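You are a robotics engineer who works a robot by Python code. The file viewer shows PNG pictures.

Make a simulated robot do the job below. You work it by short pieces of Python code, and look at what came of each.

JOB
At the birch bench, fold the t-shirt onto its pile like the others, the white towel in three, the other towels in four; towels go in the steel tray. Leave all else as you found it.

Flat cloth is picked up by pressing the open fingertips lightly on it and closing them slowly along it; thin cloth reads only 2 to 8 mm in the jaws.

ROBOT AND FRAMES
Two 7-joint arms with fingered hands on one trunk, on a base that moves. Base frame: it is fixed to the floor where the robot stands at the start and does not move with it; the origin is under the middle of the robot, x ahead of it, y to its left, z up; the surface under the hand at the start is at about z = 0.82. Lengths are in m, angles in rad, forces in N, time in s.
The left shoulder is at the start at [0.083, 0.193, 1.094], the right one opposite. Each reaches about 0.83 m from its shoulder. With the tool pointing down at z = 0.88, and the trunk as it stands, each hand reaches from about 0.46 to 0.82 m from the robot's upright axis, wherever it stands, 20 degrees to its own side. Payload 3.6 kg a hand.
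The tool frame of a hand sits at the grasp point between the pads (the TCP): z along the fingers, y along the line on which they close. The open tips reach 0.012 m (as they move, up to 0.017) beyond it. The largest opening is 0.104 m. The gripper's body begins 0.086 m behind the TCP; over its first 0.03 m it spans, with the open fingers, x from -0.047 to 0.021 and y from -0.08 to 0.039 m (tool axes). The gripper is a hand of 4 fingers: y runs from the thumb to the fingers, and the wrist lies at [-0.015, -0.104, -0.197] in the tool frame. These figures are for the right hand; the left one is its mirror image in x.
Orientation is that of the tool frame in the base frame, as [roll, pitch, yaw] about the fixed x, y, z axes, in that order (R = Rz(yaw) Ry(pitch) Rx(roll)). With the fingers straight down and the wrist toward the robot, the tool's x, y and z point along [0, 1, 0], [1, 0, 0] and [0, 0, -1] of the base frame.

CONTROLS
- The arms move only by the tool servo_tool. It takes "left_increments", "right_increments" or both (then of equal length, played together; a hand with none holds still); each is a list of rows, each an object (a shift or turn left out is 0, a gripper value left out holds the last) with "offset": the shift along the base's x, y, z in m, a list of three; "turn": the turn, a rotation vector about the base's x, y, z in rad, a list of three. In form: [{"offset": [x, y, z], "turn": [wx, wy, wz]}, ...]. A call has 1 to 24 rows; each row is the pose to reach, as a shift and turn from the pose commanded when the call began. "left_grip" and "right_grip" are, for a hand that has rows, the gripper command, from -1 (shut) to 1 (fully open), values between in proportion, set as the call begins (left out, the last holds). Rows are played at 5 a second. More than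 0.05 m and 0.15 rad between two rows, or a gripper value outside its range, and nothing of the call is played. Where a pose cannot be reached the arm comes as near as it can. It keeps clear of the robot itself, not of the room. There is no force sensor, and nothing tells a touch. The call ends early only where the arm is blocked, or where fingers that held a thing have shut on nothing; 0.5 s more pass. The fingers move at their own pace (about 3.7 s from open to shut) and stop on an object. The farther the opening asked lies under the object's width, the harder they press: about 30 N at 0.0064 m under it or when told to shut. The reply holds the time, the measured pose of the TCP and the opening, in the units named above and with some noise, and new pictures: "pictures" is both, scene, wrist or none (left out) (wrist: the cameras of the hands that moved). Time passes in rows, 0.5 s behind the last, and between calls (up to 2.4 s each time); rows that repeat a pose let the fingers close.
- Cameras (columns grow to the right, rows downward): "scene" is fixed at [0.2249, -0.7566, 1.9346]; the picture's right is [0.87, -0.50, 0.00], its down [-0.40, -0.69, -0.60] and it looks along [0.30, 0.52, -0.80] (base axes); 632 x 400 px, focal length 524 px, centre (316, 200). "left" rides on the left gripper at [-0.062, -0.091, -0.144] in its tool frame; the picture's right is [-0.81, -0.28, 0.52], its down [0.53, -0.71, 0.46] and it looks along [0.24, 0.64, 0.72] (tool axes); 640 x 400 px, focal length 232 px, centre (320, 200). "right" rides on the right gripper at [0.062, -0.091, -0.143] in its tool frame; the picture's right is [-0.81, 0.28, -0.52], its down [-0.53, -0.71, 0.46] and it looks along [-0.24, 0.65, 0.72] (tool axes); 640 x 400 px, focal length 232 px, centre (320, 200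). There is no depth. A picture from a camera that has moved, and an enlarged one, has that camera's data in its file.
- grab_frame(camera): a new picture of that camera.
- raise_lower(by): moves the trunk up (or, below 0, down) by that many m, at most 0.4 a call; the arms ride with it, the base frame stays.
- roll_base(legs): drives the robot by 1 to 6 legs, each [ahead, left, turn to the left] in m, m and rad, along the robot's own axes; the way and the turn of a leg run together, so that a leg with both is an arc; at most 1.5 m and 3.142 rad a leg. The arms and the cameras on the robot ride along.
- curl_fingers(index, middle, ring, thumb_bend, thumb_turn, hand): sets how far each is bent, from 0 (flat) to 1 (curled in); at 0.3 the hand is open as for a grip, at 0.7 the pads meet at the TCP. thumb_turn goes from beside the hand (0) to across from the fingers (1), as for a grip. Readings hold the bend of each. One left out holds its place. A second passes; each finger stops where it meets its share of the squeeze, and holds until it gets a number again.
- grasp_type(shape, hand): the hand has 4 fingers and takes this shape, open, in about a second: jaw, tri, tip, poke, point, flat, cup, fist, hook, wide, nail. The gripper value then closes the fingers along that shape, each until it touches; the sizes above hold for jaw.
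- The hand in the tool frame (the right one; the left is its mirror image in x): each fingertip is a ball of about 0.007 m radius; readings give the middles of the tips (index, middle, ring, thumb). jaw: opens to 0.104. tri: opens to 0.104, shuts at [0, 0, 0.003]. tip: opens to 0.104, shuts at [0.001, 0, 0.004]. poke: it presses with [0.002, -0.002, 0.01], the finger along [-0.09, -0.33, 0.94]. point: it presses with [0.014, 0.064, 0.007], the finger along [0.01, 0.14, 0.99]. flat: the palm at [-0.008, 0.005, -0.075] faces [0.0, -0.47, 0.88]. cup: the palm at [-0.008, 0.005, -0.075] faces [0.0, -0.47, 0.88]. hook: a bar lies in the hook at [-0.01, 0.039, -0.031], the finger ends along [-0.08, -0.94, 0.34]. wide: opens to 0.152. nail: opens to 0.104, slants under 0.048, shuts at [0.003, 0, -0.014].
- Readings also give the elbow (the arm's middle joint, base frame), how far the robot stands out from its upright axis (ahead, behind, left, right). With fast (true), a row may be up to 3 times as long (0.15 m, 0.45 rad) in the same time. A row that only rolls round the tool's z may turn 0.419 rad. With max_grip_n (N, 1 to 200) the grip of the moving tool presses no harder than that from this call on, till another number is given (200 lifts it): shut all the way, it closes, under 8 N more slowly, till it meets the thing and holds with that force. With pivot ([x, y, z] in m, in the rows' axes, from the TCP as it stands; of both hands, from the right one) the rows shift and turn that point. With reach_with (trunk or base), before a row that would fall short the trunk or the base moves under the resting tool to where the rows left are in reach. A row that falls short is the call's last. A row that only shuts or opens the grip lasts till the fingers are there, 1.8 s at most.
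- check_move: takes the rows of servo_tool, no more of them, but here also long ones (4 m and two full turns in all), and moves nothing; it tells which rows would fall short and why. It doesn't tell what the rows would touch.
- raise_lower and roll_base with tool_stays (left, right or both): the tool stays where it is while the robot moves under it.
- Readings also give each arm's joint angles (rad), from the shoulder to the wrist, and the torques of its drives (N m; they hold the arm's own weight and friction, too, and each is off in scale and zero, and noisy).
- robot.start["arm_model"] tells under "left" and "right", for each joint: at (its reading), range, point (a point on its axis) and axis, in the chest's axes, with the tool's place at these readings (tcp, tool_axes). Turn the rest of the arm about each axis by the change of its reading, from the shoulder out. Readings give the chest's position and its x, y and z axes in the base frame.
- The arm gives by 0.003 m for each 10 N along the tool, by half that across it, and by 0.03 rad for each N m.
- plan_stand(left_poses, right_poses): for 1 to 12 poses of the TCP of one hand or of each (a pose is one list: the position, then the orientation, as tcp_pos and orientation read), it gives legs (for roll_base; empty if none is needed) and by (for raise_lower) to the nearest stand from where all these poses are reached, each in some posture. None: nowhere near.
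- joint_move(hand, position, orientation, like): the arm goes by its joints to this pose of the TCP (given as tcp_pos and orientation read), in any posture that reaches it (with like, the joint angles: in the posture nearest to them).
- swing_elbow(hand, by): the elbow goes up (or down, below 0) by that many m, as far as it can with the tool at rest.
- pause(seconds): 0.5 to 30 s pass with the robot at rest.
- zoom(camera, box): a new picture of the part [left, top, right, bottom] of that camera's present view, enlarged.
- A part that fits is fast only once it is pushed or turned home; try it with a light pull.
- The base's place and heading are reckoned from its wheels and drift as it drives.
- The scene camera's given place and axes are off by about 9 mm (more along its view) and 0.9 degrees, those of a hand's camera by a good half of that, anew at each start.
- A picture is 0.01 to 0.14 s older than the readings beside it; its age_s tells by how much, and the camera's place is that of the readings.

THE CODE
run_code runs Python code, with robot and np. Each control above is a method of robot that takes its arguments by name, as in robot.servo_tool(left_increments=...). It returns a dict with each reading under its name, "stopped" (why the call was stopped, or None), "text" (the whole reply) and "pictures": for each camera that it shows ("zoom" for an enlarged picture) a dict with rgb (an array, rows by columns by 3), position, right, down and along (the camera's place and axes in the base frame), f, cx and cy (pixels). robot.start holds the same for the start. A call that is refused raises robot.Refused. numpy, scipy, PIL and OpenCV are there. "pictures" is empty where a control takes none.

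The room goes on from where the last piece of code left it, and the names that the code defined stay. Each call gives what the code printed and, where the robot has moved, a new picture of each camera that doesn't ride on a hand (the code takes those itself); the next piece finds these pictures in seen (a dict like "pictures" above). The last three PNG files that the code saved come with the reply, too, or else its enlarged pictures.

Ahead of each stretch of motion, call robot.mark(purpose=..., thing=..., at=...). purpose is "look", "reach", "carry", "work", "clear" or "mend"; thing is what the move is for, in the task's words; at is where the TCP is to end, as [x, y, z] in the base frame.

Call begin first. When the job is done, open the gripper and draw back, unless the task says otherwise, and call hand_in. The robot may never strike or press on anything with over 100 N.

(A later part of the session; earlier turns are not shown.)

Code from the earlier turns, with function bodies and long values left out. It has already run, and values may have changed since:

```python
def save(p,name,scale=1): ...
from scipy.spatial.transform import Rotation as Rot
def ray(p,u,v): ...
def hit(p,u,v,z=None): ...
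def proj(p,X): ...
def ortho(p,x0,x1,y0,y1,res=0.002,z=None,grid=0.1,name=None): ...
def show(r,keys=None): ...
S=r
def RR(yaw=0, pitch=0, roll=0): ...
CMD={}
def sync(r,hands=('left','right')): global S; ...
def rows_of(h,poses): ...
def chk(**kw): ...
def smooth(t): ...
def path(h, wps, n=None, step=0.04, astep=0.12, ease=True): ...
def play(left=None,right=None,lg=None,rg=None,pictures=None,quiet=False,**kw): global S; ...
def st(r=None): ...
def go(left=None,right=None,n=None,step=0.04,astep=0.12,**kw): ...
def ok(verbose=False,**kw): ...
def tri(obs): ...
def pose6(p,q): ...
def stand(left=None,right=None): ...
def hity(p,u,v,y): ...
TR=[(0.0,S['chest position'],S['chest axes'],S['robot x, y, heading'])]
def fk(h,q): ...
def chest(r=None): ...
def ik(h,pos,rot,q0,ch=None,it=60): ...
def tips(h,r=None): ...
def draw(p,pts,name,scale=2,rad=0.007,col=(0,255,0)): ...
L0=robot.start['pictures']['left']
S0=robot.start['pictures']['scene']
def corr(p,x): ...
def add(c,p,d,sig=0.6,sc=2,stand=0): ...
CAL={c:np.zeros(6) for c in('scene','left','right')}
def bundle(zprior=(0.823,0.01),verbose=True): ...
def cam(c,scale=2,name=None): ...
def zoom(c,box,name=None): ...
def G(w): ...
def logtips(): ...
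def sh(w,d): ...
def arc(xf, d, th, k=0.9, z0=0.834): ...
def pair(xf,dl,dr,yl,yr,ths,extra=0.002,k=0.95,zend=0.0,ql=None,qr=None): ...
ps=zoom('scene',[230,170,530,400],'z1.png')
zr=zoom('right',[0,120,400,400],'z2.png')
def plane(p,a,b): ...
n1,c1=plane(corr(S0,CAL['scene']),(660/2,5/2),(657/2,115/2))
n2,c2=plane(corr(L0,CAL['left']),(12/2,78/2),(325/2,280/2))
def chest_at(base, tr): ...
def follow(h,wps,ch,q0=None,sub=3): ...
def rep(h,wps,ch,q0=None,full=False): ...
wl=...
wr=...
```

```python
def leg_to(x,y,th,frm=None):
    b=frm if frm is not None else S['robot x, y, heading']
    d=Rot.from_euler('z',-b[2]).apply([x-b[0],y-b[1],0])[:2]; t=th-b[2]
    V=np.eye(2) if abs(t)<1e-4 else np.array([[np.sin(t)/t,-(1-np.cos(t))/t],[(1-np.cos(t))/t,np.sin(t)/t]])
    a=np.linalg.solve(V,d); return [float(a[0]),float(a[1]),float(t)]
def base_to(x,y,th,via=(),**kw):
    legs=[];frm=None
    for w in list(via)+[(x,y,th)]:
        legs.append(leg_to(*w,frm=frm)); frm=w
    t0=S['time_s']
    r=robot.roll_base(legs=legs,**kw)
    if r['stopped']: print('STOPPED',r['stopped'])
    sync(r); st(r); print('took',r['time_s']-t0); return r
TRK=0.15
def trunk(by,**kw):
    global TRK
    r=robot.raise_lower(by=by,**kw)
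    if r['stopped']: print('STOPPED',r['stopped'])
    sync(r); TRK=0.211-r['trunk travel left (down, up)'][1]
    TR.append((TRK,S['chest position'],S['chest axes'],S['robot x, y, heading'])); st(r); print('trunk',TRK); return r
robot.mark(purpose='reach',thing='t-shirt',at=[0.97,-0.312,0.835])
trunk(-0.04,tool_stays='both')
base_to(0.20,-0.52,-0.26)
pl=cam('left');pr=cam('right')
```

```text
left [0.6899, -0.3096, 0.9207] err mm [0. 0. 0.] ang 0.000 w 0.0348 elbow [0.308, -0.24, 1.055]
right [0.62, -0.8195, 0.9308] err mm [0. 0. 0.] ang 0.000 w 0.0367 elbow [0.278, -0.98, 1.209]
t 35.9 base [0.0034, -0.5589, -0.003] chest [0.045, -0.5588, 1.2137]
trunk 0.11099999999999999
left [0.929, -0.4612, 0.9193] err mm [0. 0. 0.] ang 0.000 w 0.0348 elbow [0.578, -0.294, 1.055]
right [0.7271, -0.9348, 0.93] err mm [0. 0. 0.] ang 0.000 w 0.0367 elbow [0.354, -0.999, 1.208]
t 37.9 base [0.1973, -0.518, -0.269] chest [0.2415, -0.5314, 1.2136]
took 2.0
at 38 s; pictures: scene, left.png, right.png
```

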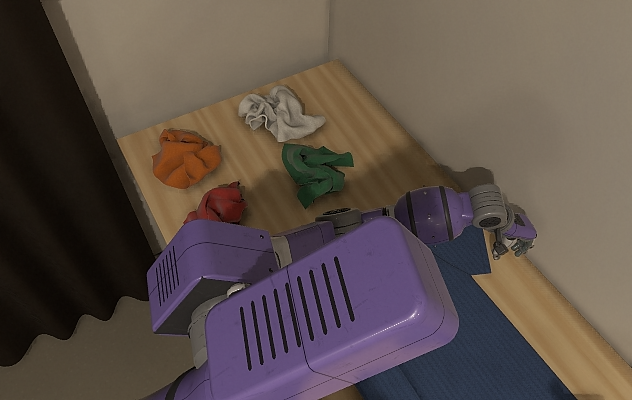

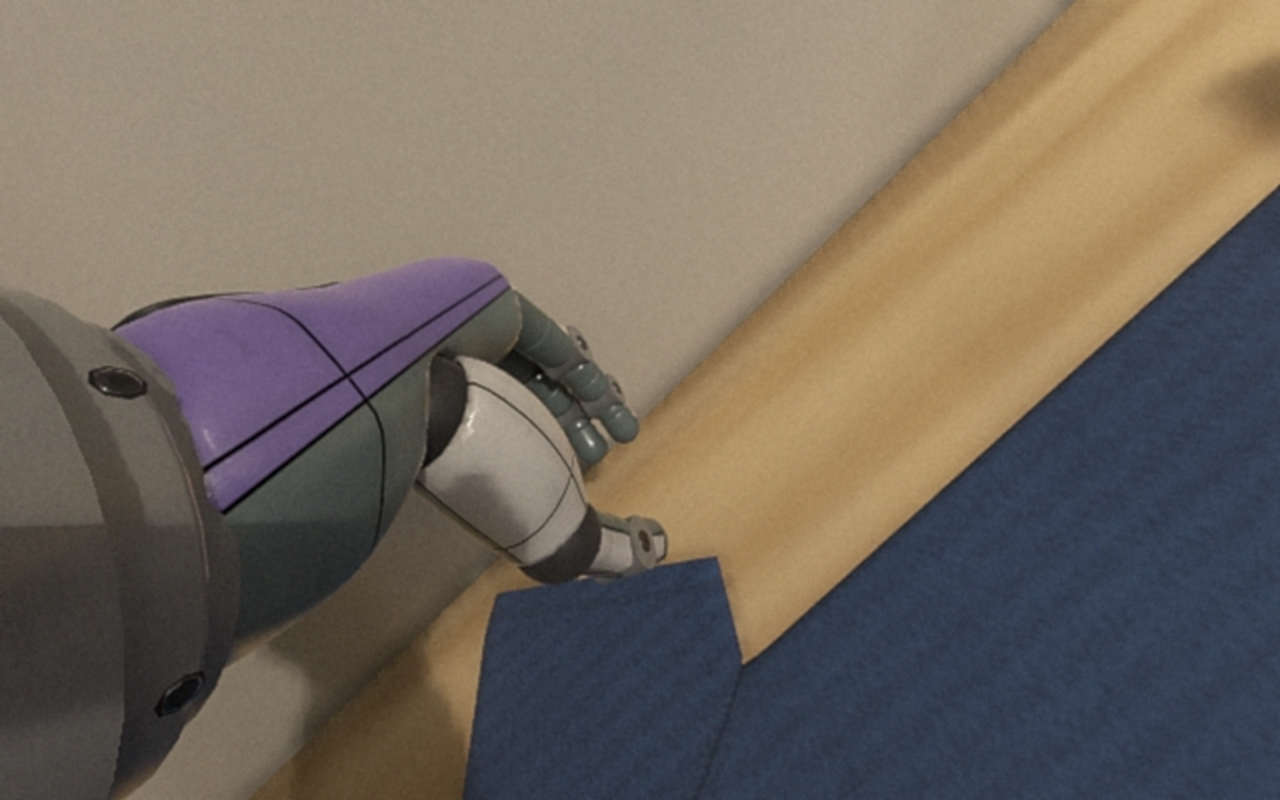

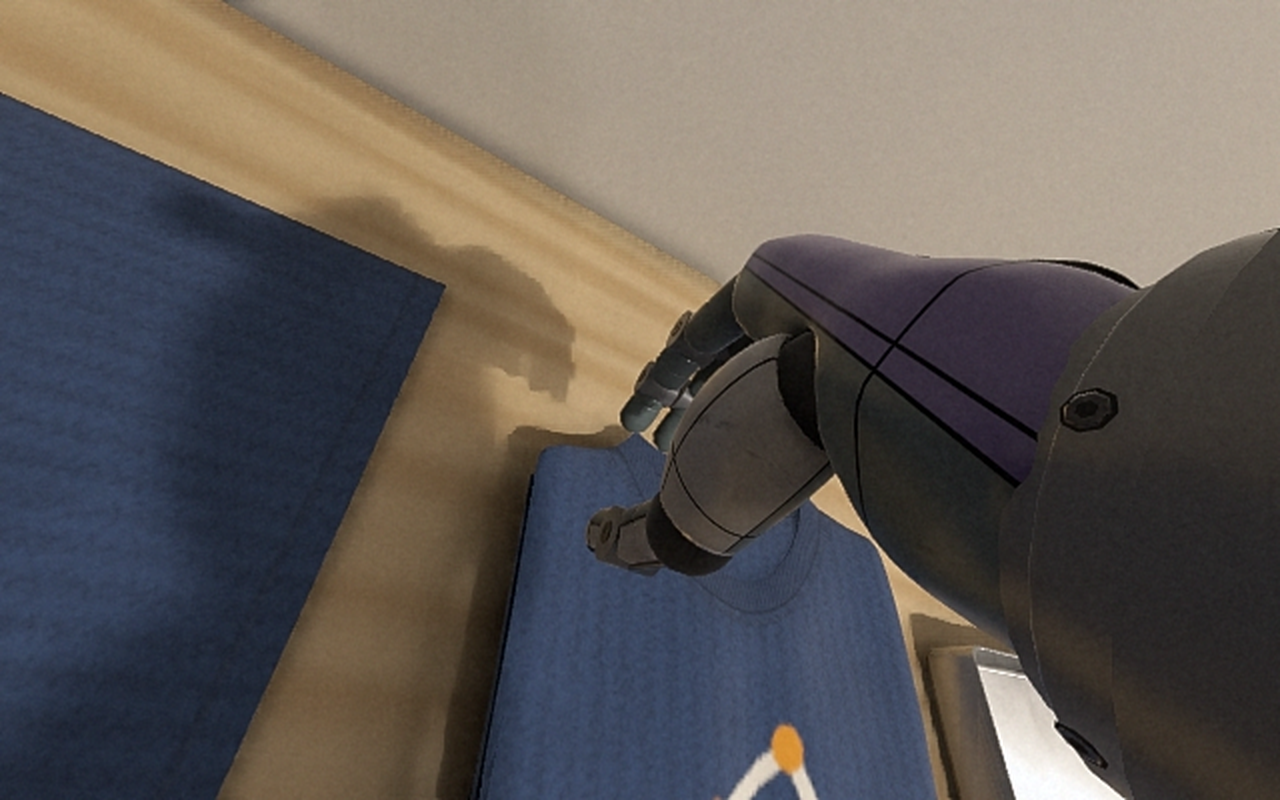

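```python
ZT=0.8215
for nm,(u,v) in dict(top=(497,594),low=(717,557),arm=(742,665),edge=(1279,187)).items(): print(nm,hit(pl,u/2,v/2).round(4))
for nm,(u,v) in dict(hem=(445,285),edge=(0,93),hem2=(219,799)).items(): print(nm,hit(pr,u/2,v/2).round(4))
print(S['left_joint angles'],S['right_joint angles'])
wl=[([0.97,-0.315,0.86],RR(0,0)),([0.97,-0.315,0.83],RR(0,0)),([0.87,-0.31,0.94],RR(0,0)),([0.76,-0.31,1.0],RR(0,5)),([0.58,-0.31,0.84],RR(0,5)),([0.535,-0.31,0.84],RR(0,5))]
wr=[([0.85,-0.82,0.86],RR(0,0)),([0.85,-0.82,0.83],RR(0,0)),([0.80,-0.82,0.87],RR(0,0)),([0.76,-0.82,0.89],RR(0,5)),([0.70,-0.82,0.84],RR(0,10)),([0.64,-0.82,0.84],RR(0,10))]
print(ok(True,left=wl,right=wr))
```

```text
top [ 1.0093 -0.3197  0.8215]
low [ 0.9235 -0.4533  0.8215]
arm [ 0.878  -0.4315  0.8215]
edge [ 0.8721 -0.7384  0.8215]
hem [ 0.8717 -0.847   0.8215]
edge [ 0.8754 -0.6436  0.8215]
hem2 [ 0.6211 -0.8441  0.8215]
[1.367, 0.464, -0.546, 1.157, 0.574, -1.237, 0.264] [2.063, 0.902, -1.908, 1.571, -2.065, 0.813, -2.211]
left hand would fall short: row 5, 6 (row 5: joint 4 at its end (1 is at the shoulder); short by 0.047 m and 0.0 rad; the last pose is in reach with the trunk moved by 0.05 m; with reach_with the robot looks for a place from which the rows are in reach)
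False
at 38 s; pictures: scene
```

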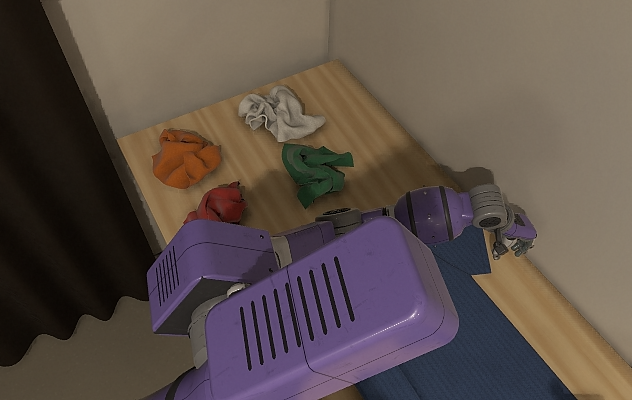

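```python
def pinch(left=None,right=None,z=0.830,still=None,w0=None,n=None,**kw):
    # close at height z; still: {'left':'thumb'|'fingers'} keeps that side in place
    seq={}
    ws={h:S[h+'_gripper_width'] for h,u in(('left',left),('right',right)) if u}
    n=n or int(np.ceil(max(ws.values())/0.0056))+3
    for h in ws:
        p,q=CMD[h]; yv=q.apply([0,1,0]); yv[2]=0; s={'thumb':-1,'fingers':1}.get((still or {}).get(h),0)
        zz=z[h] if isinstance(z,dict) else z
        seq[h]=[(np.r_[(p+yv*s*min(ws[h]/2,0.0028*(k+1)))[:2],zz],q) for k in range(n)]
    return play(**seq,lg=-1 if left else None,rg=-1 if right else None,**kw)
robot.mark(purpose='reach',thing='t-shirt',at=[0.970,-0.328,0.831])
go(left=[([0.965,-0.335,0.87],RR()),([0.970,-0.328,0.845],RR())],right=[([0.835,-0.835,0.88],RR()),([0.845,-0.826,0.845],RR())])
go(left=[([0.970,-0.328,0.830],None)],right=[([0.845,-0.826,0.830],None)],step=0.006)
zl=zoom('left',[200,130,520,330],'z1.png');zr=zoom('right',[120,130,440,330],'z2.png')
```

```text
left [0.9703, -0.3281, 0.8458] err mm [ 0.3 -0.1  0.8] ang 0.006 w 0.0348 elbow [0.579, -0.28, 1.061]
right [0.8447, -0.8263, 0.8452] err mm [-0.3 -0.3  0.2] ang 0.006 w 0.0365 elbow [0.471, -0.879, 1.141]
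t 39.3 base [0.1977, -0.5179, -0.269] chest [0.2412, -0.5314, 1.2137]
left [0.9702, -0.3281, 0.8336] err mm [ 0.2 -0.1  3.6] ang 0.008 w 0.0348 elbow [0.579, -0.285, 1.059]
right [0.8448, -0.8261, 0.8329] err mm [-0.2 -0.1  2.9] ang 0.006 w 0.037 elbow [0.472, -0.873, 1.133]
t 40.3 base [0.1977, -0.5179, -0.269] chest [0.2402, -0.5311, 1.2139]
at 40 s; pictures: scene, z1.png, z2.png
```

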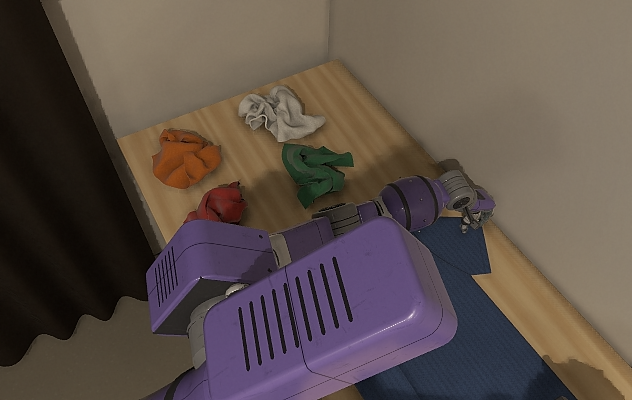

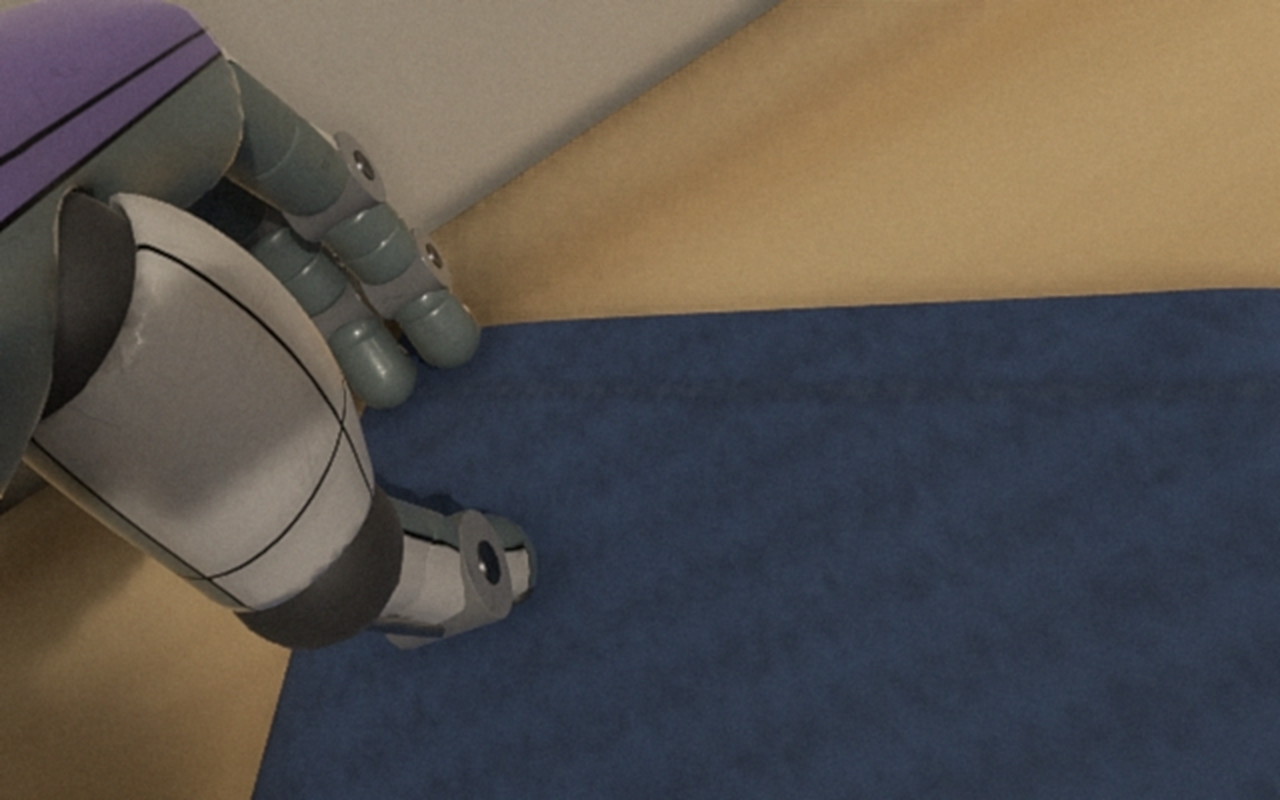

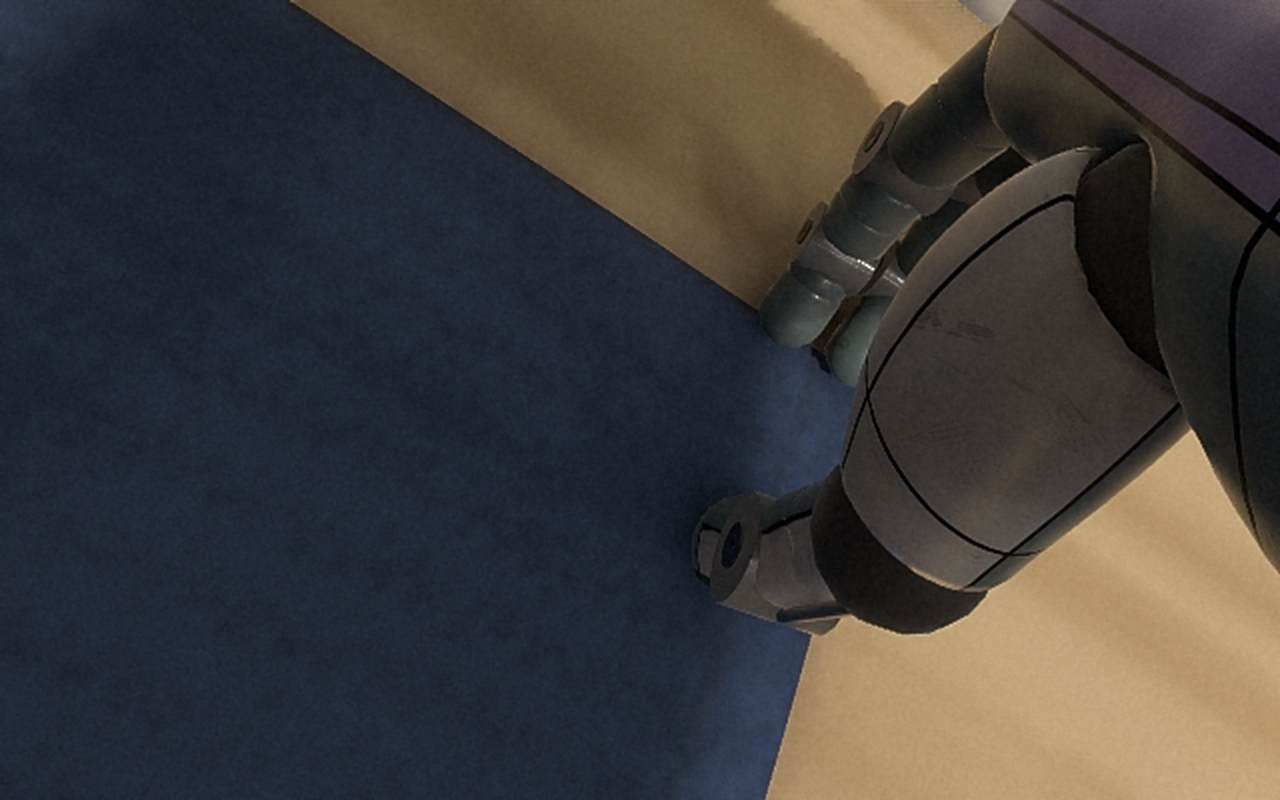

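```python
robot.mark(purpose='work',thing='t-shirt',at=[0.59,-0.328,0.845])
pinch(left=True,right=True,still=dict(left='thumb',right='thumb')); logtips()
zl=zoom('left',[200,130,520,330],'z1.png')
dl=CMD['left'][0][0]-0.770; dr_=CMD['right'][0][0]-0.770; print(dl,dr_)
A,B=pair(0.770,dl,dr_,-0.328,-0.826,np.radians(np.linspace(6,30,4)))
play(left=A,right=B); logtips()
pl=cam('left');pr=cam('right')
```

```text
left [0.9526, -0.3286, 0.8339] err mm [ 0.  -0.6  3.9] ang 0.007 w 0.0 elbow [0.563, -0.265, 1.042]
right [0.8264, -0.8255, 0.8333] err mm [-0.1  0.5  3.3] ang 0.005 w 0.0 elbow [0.461, -0.895, 1.141]
t 42.8 base [0.1977, -0.5179, -0.269] chest [0.2402, -0.5312, 1.2137]
('left', 'jaw', 0.0, [[-0.006, -0.0015, 0.0034], [0.0125, 0.0023, 0.005], [0.0262, 0.0005, 0.0016], [0.0013, -0.0012, 0.0019]])
('right', 'jaw', 0.0, [[0.0076, 0.0043, 0.0051], [-0.0109, 0.0003, 0.0029], [-0.0275, -0.0001, 0.0006], [-0.0001, -0.0085, 0.0024]])
0.18259999999999998 0.056499999999999995
left [0.9083, -0.3251, 0.9146] err mm [-0.7  0.1  0.4] ang 0.005 w 0.0 elbow [0.54, -0.212, 1.044]
right [0.8122, -0.8289, 0.8591] err mm [-0.8 -0.1  0.3] ang 0.006 w 0.0 elbow [0.448, -0.918, 1.16]
t 44.9 base [0.1977, -0.5179, -0.269] chest [0.2411, -0.5313, 1.213]
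('left', 'jaw', 0.0, [[-0.0058, -0.0014, 0.0026], [0.0127, 0.0045, 0.0047], [0.0262, 0.0005, 0.0016], [0.0019, -0.001, 0.0019]])
('right', 'jaw', 0.0, [[0.0076, 0.0043, 0.0051], [-0.0134, -0.0004, 0.0034], [-0.0275, -0.0001, 0.0006], [-0.0003, -0.0068, 0.0027]])
at 46 s; pictures: scene, z1.png, left.png, right.png
```

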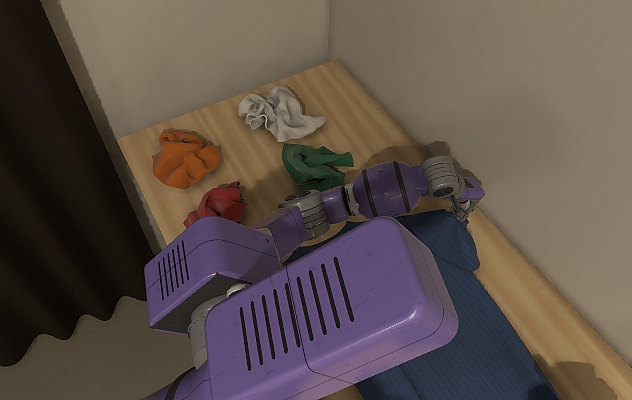

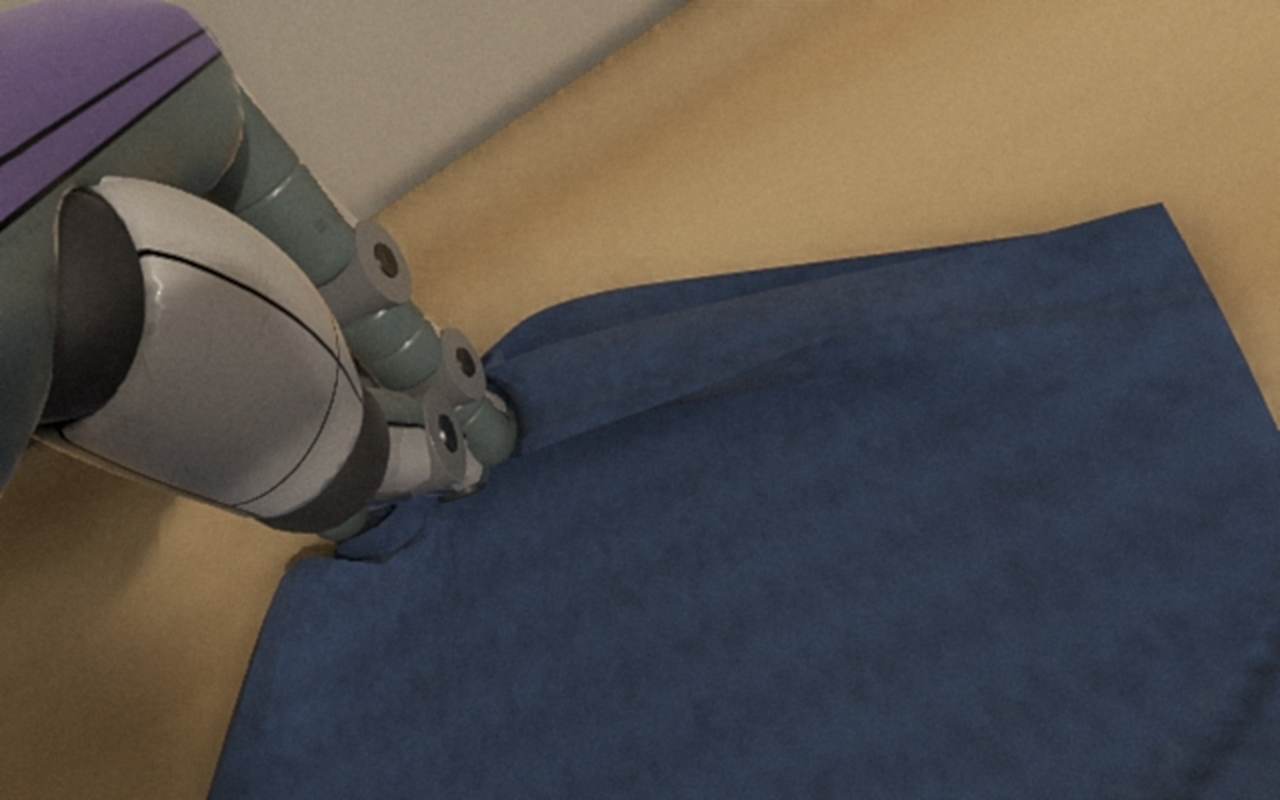

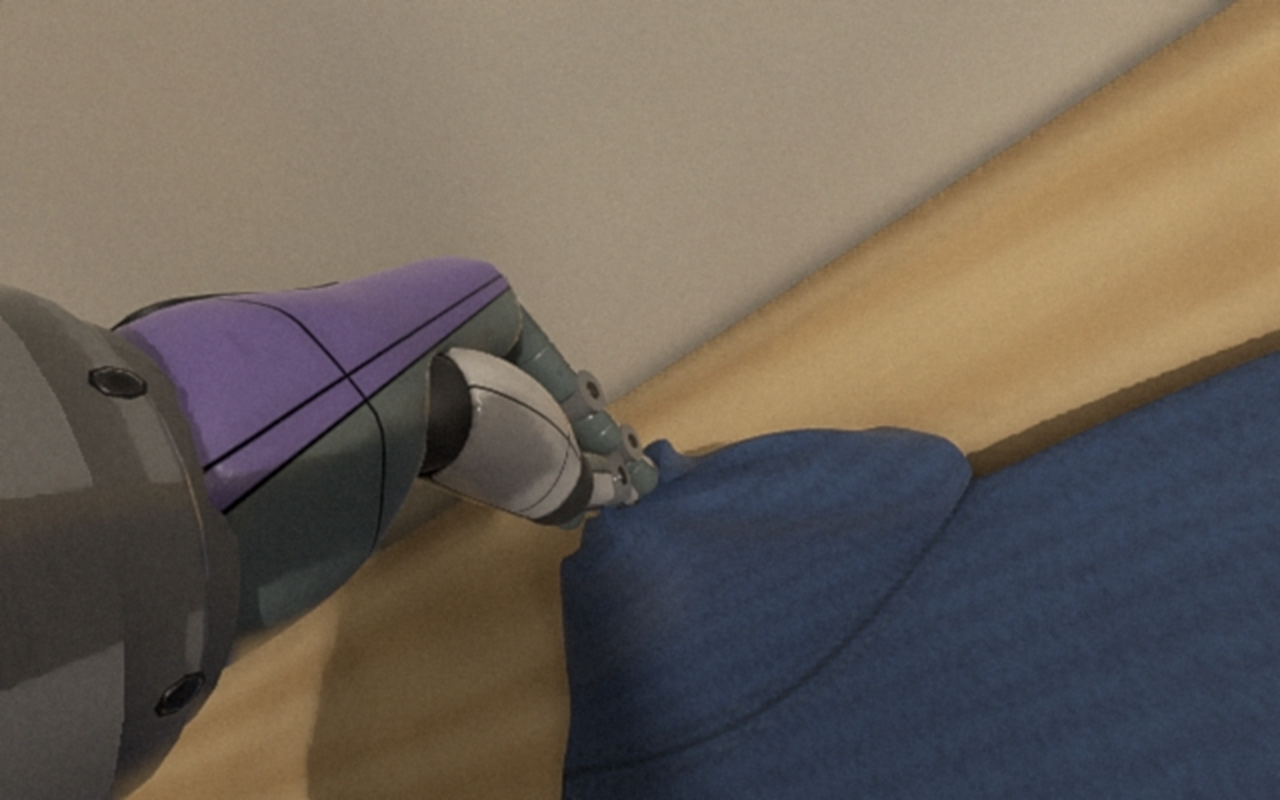

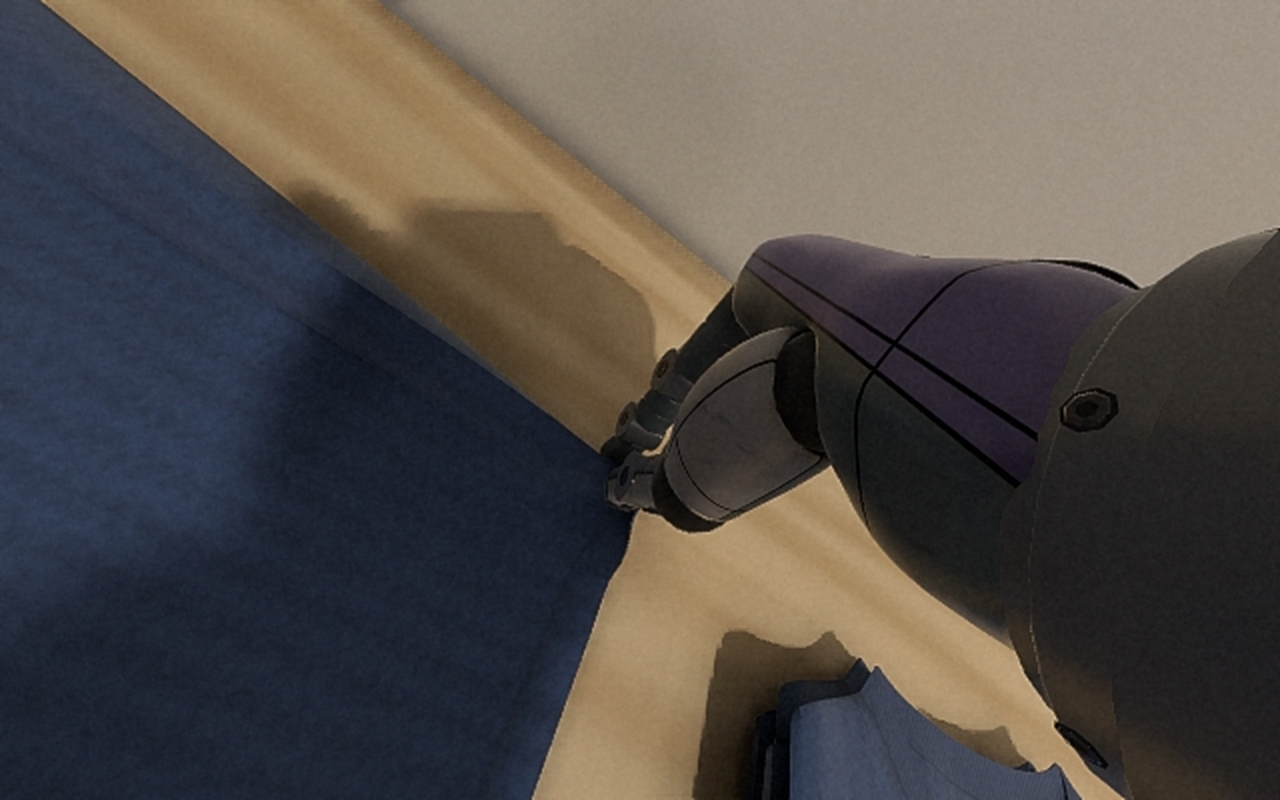

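```python
A,B=pair(0.770,dl,dr_,-0.328,-0.826,np.radians(np.linspace(40,110,8)),zend=0.008)
if ok(True,left=A,right=B):
    play(left=A,right=B)
    trunk(0.07,tool_stays='both')
    A,B=pair(0.770,dl,dr_,-0.328,-0.826,np.radians(np.linspace(120,160,5)),zend=0.008)
    A2=[(np.array([0.587,-0.328,0.845]),RR()),(np.array([0.54,-0.328,0.843]),RR())];B2=[(np.array([0.713,-0.826,0.842]),RR()),(np.array([0.66,-0.826,0.84]),RR())]
    if ok(True,left=A+A2,right=B+B2):
        play(left=A,right=B)
    pl=cam('left');pr=cam('right')
```

```text
left [0.7146, -0.3254, 0.9916] err mm [-0.2 -0.2  1. ] ang 0.006 w 0.0 elbow [0.446, -0.108, 1.061]
right [0.7519, -0.8285, 0.8865] err mm [-1.   0.3  0.7] ang 0.006 w 0.0 elbow [0.406, -0.964, 1.186]
t 47.7 base [0.1977, -0.5179, -0.269] chest [0.2407, -0.5312, 1.2142]
left [0.7143, -0.325, 0.9902] err mm [0. 0. 0.] ang 0.000 w 0.0 elbow [0.409, -0.117, 1.1079]
right [0.7521, -0.8283, 0.8848] err mm [0. 0. 0.] ang 0.000 w 0.0 elbow [0.407, -0.916, 1.225]
t 49.6 base [0.1977, -0.5179, -0.269] chest [0.2079, -0.5221, 1.2886]
trunk 0.181
left [0.6136, -0.3264, 0.8988] err mm [ 0.3 -0.8  0.7] ang 0.008 w 0.0 elbow [0.317, -0.094, 1.096]
right [0.7218, -0.8288, 0.8604] err mm [ 0.3 -0.4  1.6] ang 0.007 w 0.0 elbow [0.388, -0.932, 1.212]
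t 51.4 base [0.1977, -0.5179, -0.269] chest [0.2078, -0.5221, 1.2886]
at 53 s; pictures: scene, left.png, right.png
```

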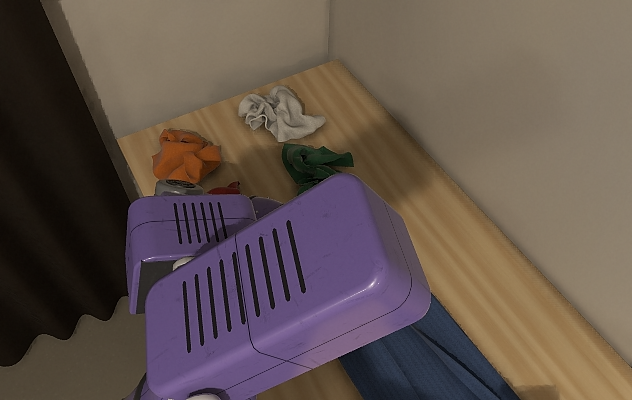

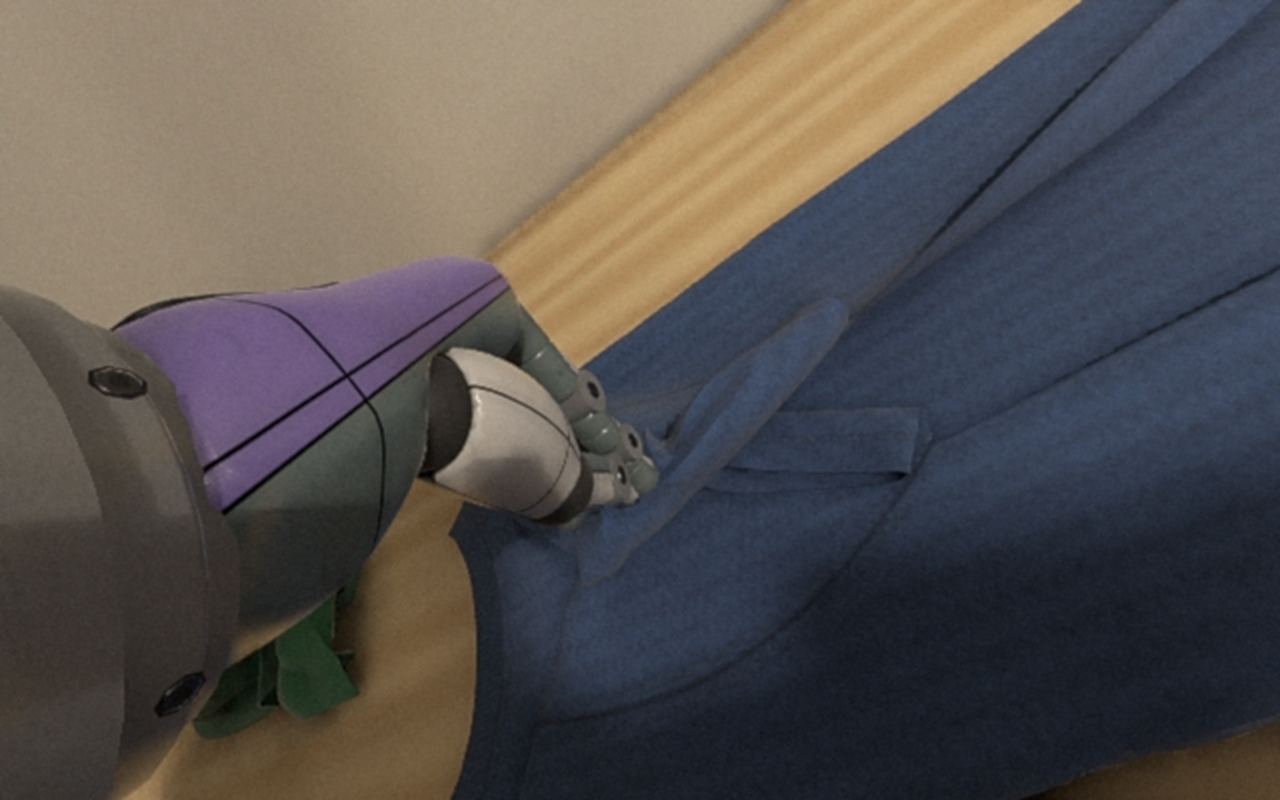

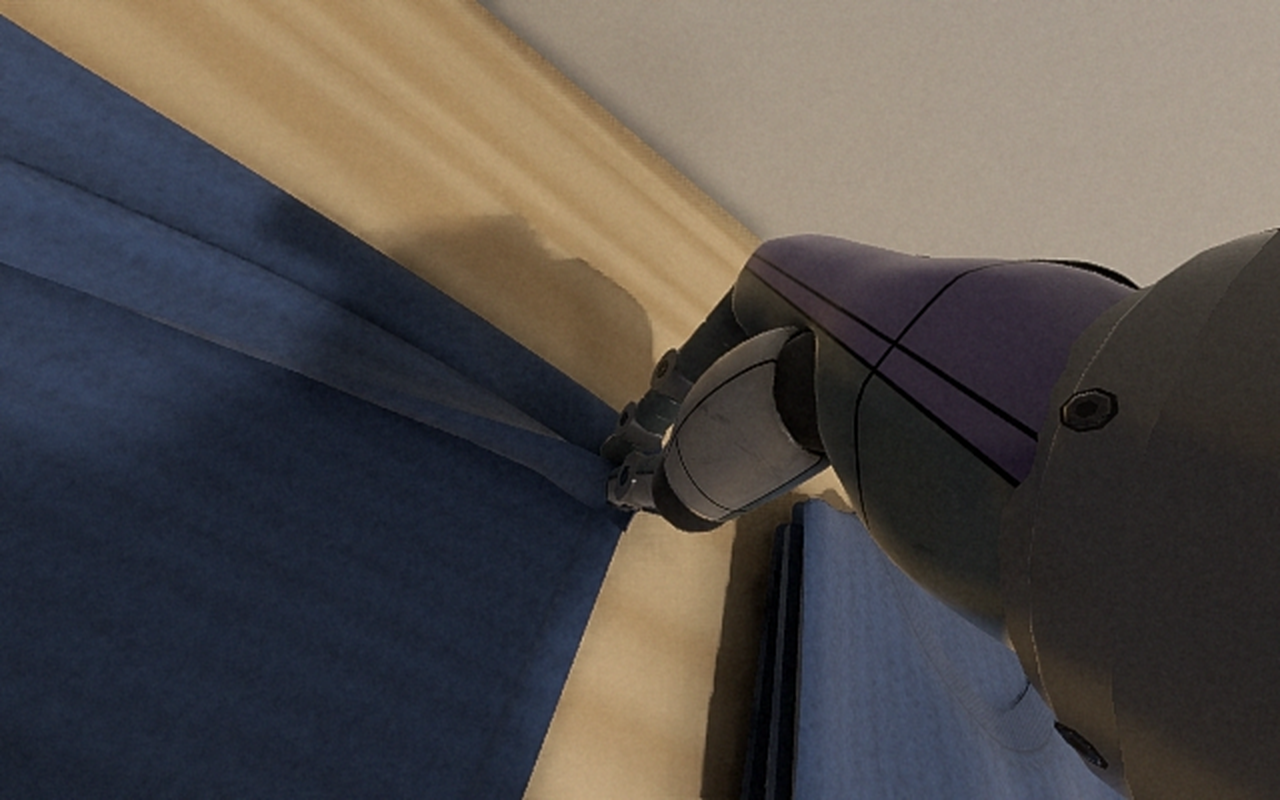

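```python
for nm,(u,v) in dict(f1=(582,368),f2=(800,210),f3=(1082,0),n1=(1279,724),n2=(1010,799),neck=(451,533)).items(): print(nm,hit(pl,u/2,v/2,0.824).round(4))
for nm,(u,v) in dict(f1=(0,15),f2=(300,202),f3=(618,408),hem=(523,799)).items(): print(nm,hit(pr,u/2,v/2,0.824).round(4))
```

```text
f1 [ 0.7669 -0.2874  0.824 ]
f2 [ 0.7695 -0.4681  0.824 ]
f3 [ 0.776 -0.65   0.824]
n1 [ 0.4892 -0.4505  0.824 ]
n2 [ 0.492  -0.3814  0.824 ]
neck [ 0.7035 -0.1514  0.824 ]
f1 [ 0.7712 -0.5558  0.824 ]
f2 [ 0.7736 -0.6626  0.824 ]
f3 [ 0.7729 -0.8225  0.824 ]
hem [ 0.6258 -0.844   0.824 ]
at 53 s; pictures: none, as the robot has not moved
```

```python
play(left=path('left',[([0.598,-0.327,0.87],RR()),([0.589,-0.327,0.847],RR())],n=3),right=path('right',[([0.711,-0.826,0.842],RR())],n=3))
robot.mark(purpose='clear',thing='t-shirt',at=[0.54,-0.32,0.90])
A=[CMD['left']]+path('left',[([0.54,-0.327,0.843],RR())],n=7); B=[CMD['right']]+path('right',[([0.69,-0.826,0.838],RR()),([0.645,-0.826,0.838],RR())],n=7)
play(left=A,right=B,lg=G(0.04),rg=G(0.04))
wl=[([0.56,-0.32,0.88],RR()),([0.64,-0.28,0.95],RR())];wr=[([0.64,-0.82,0.88],RR()),([0.62,-0.80,0.95],RR())]
if ok(True,left=wl,right=wr): go(left=wl,right=wr,step=0.03)
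pl=cam('left');pr=cam('right')
```

```text
left [0.5888, -0.3274, 0.8479] err mm [-0.2 -0.4  0.9] ang 0.007 w 0.0 elbow [0.289, -0.101, 1.083]
right [0.7115, -0.8261, 0.8435] err mm [ 0.5 -0.1  1.5] ang 0.007 w 0.0 elbow [0.383, -0.932, 1.201]
t 54.2 base [0.1977, -0.5179, -0.269] chest [0.2078, -0.5222, 1.2888]
left [0.5406, -0.3272, 0.8441] err mm [ 0.6 -0.2  1.1] ang 0.007 w 0.0413 elbow [0.252, -0.095, 1.093]
right [0.6457, -0.8262, 0.8395] err mm [ 0.7 -0.2  1.5] ang 0.007 w 0.0415 elbow [0.334, -0.968, 1.195]
t 57.4 base [0.1977, -0.5179, -0.269] chest [0.2081, -0.5221, 1.2888]
left [0.6403, -0.2799, 0.9516] err mm [0.3 0.1 1.6] ang 0.008 w 0.0413 elbow [0.333, -0.059, 1.161]
right [0.62, -0.8007, 0.9514] err mm [ 0.  -0.7  1.4] ang 0.006 w 0.0415 elbow [0.311, -0.994, 1.253]
t 59.0 base [0.1977, -0.5179, -0.269] chest [0.2074, -0.5219, 1.2894]
at 59 s; pictures: scene, left.png, right.png
```

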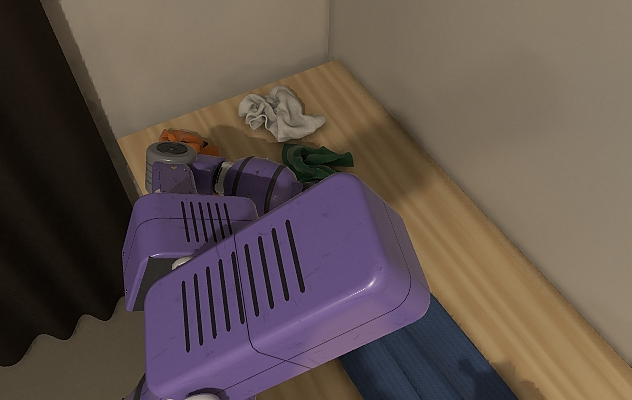

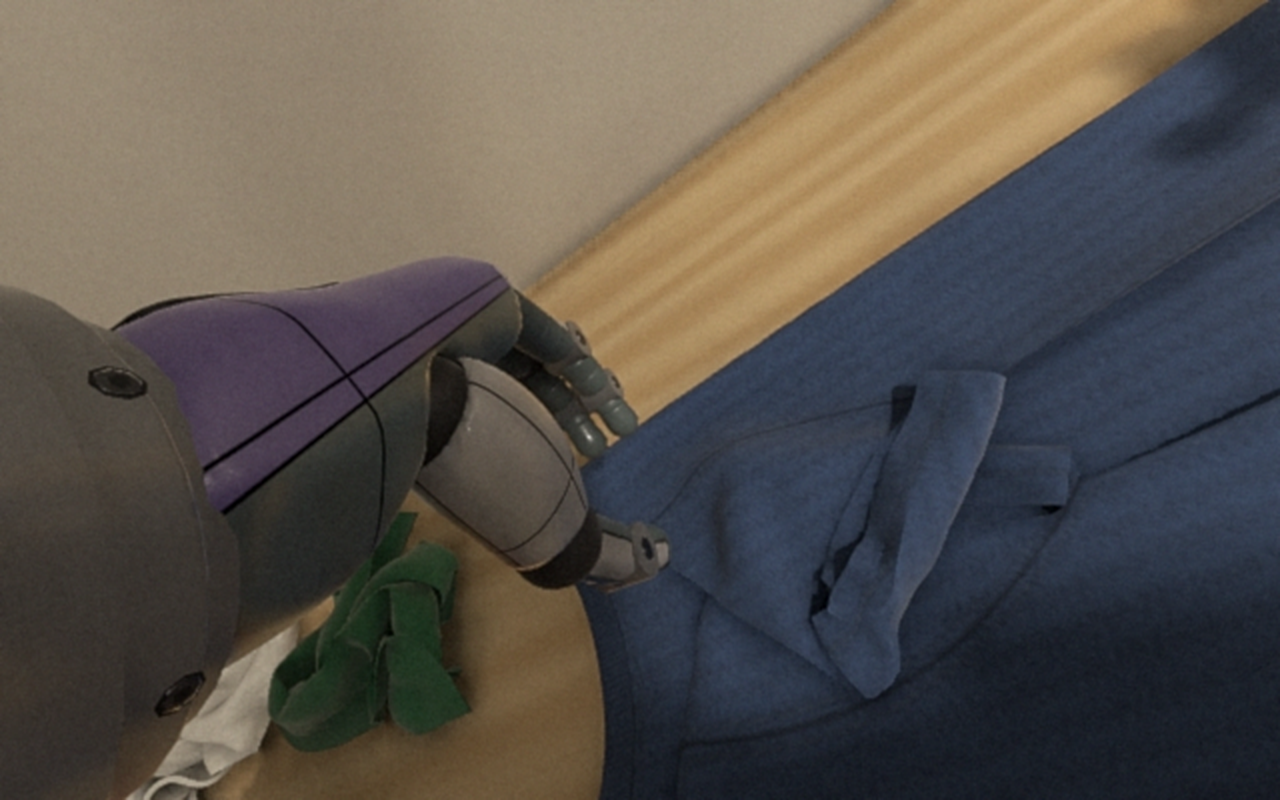

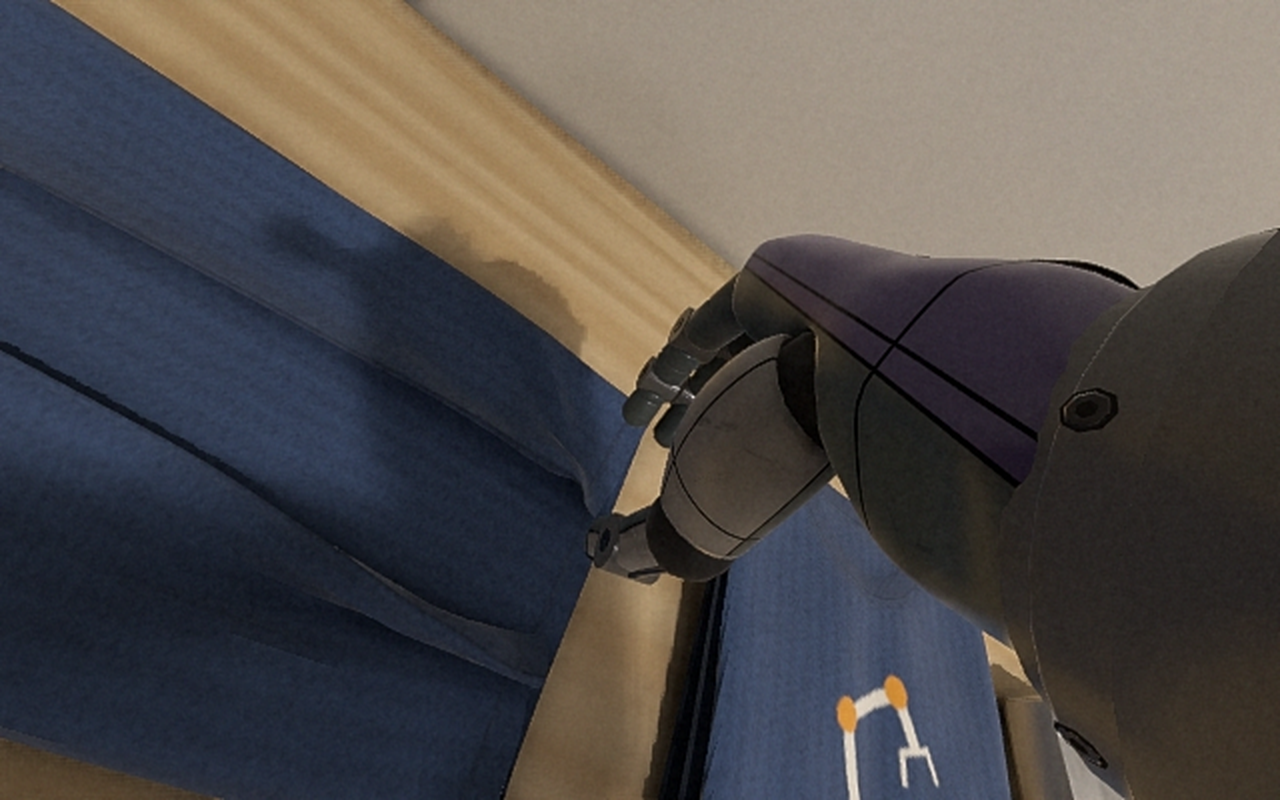

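```python
zl=zoom('left',[280,140,600,400],'z1.png')
ortho(pl,0.42,0.85,-0.75,-0.05,0.0006,grid=0.05,z=0.826,name='o2.png')
ortho(pr,0.42,0.85,-1.0,-0.4,0.0006,grid=0.05,z=0.824,name='o3.png');
```

```text
at 59 s; pictures: z1.png, o2.png, o3.png
```

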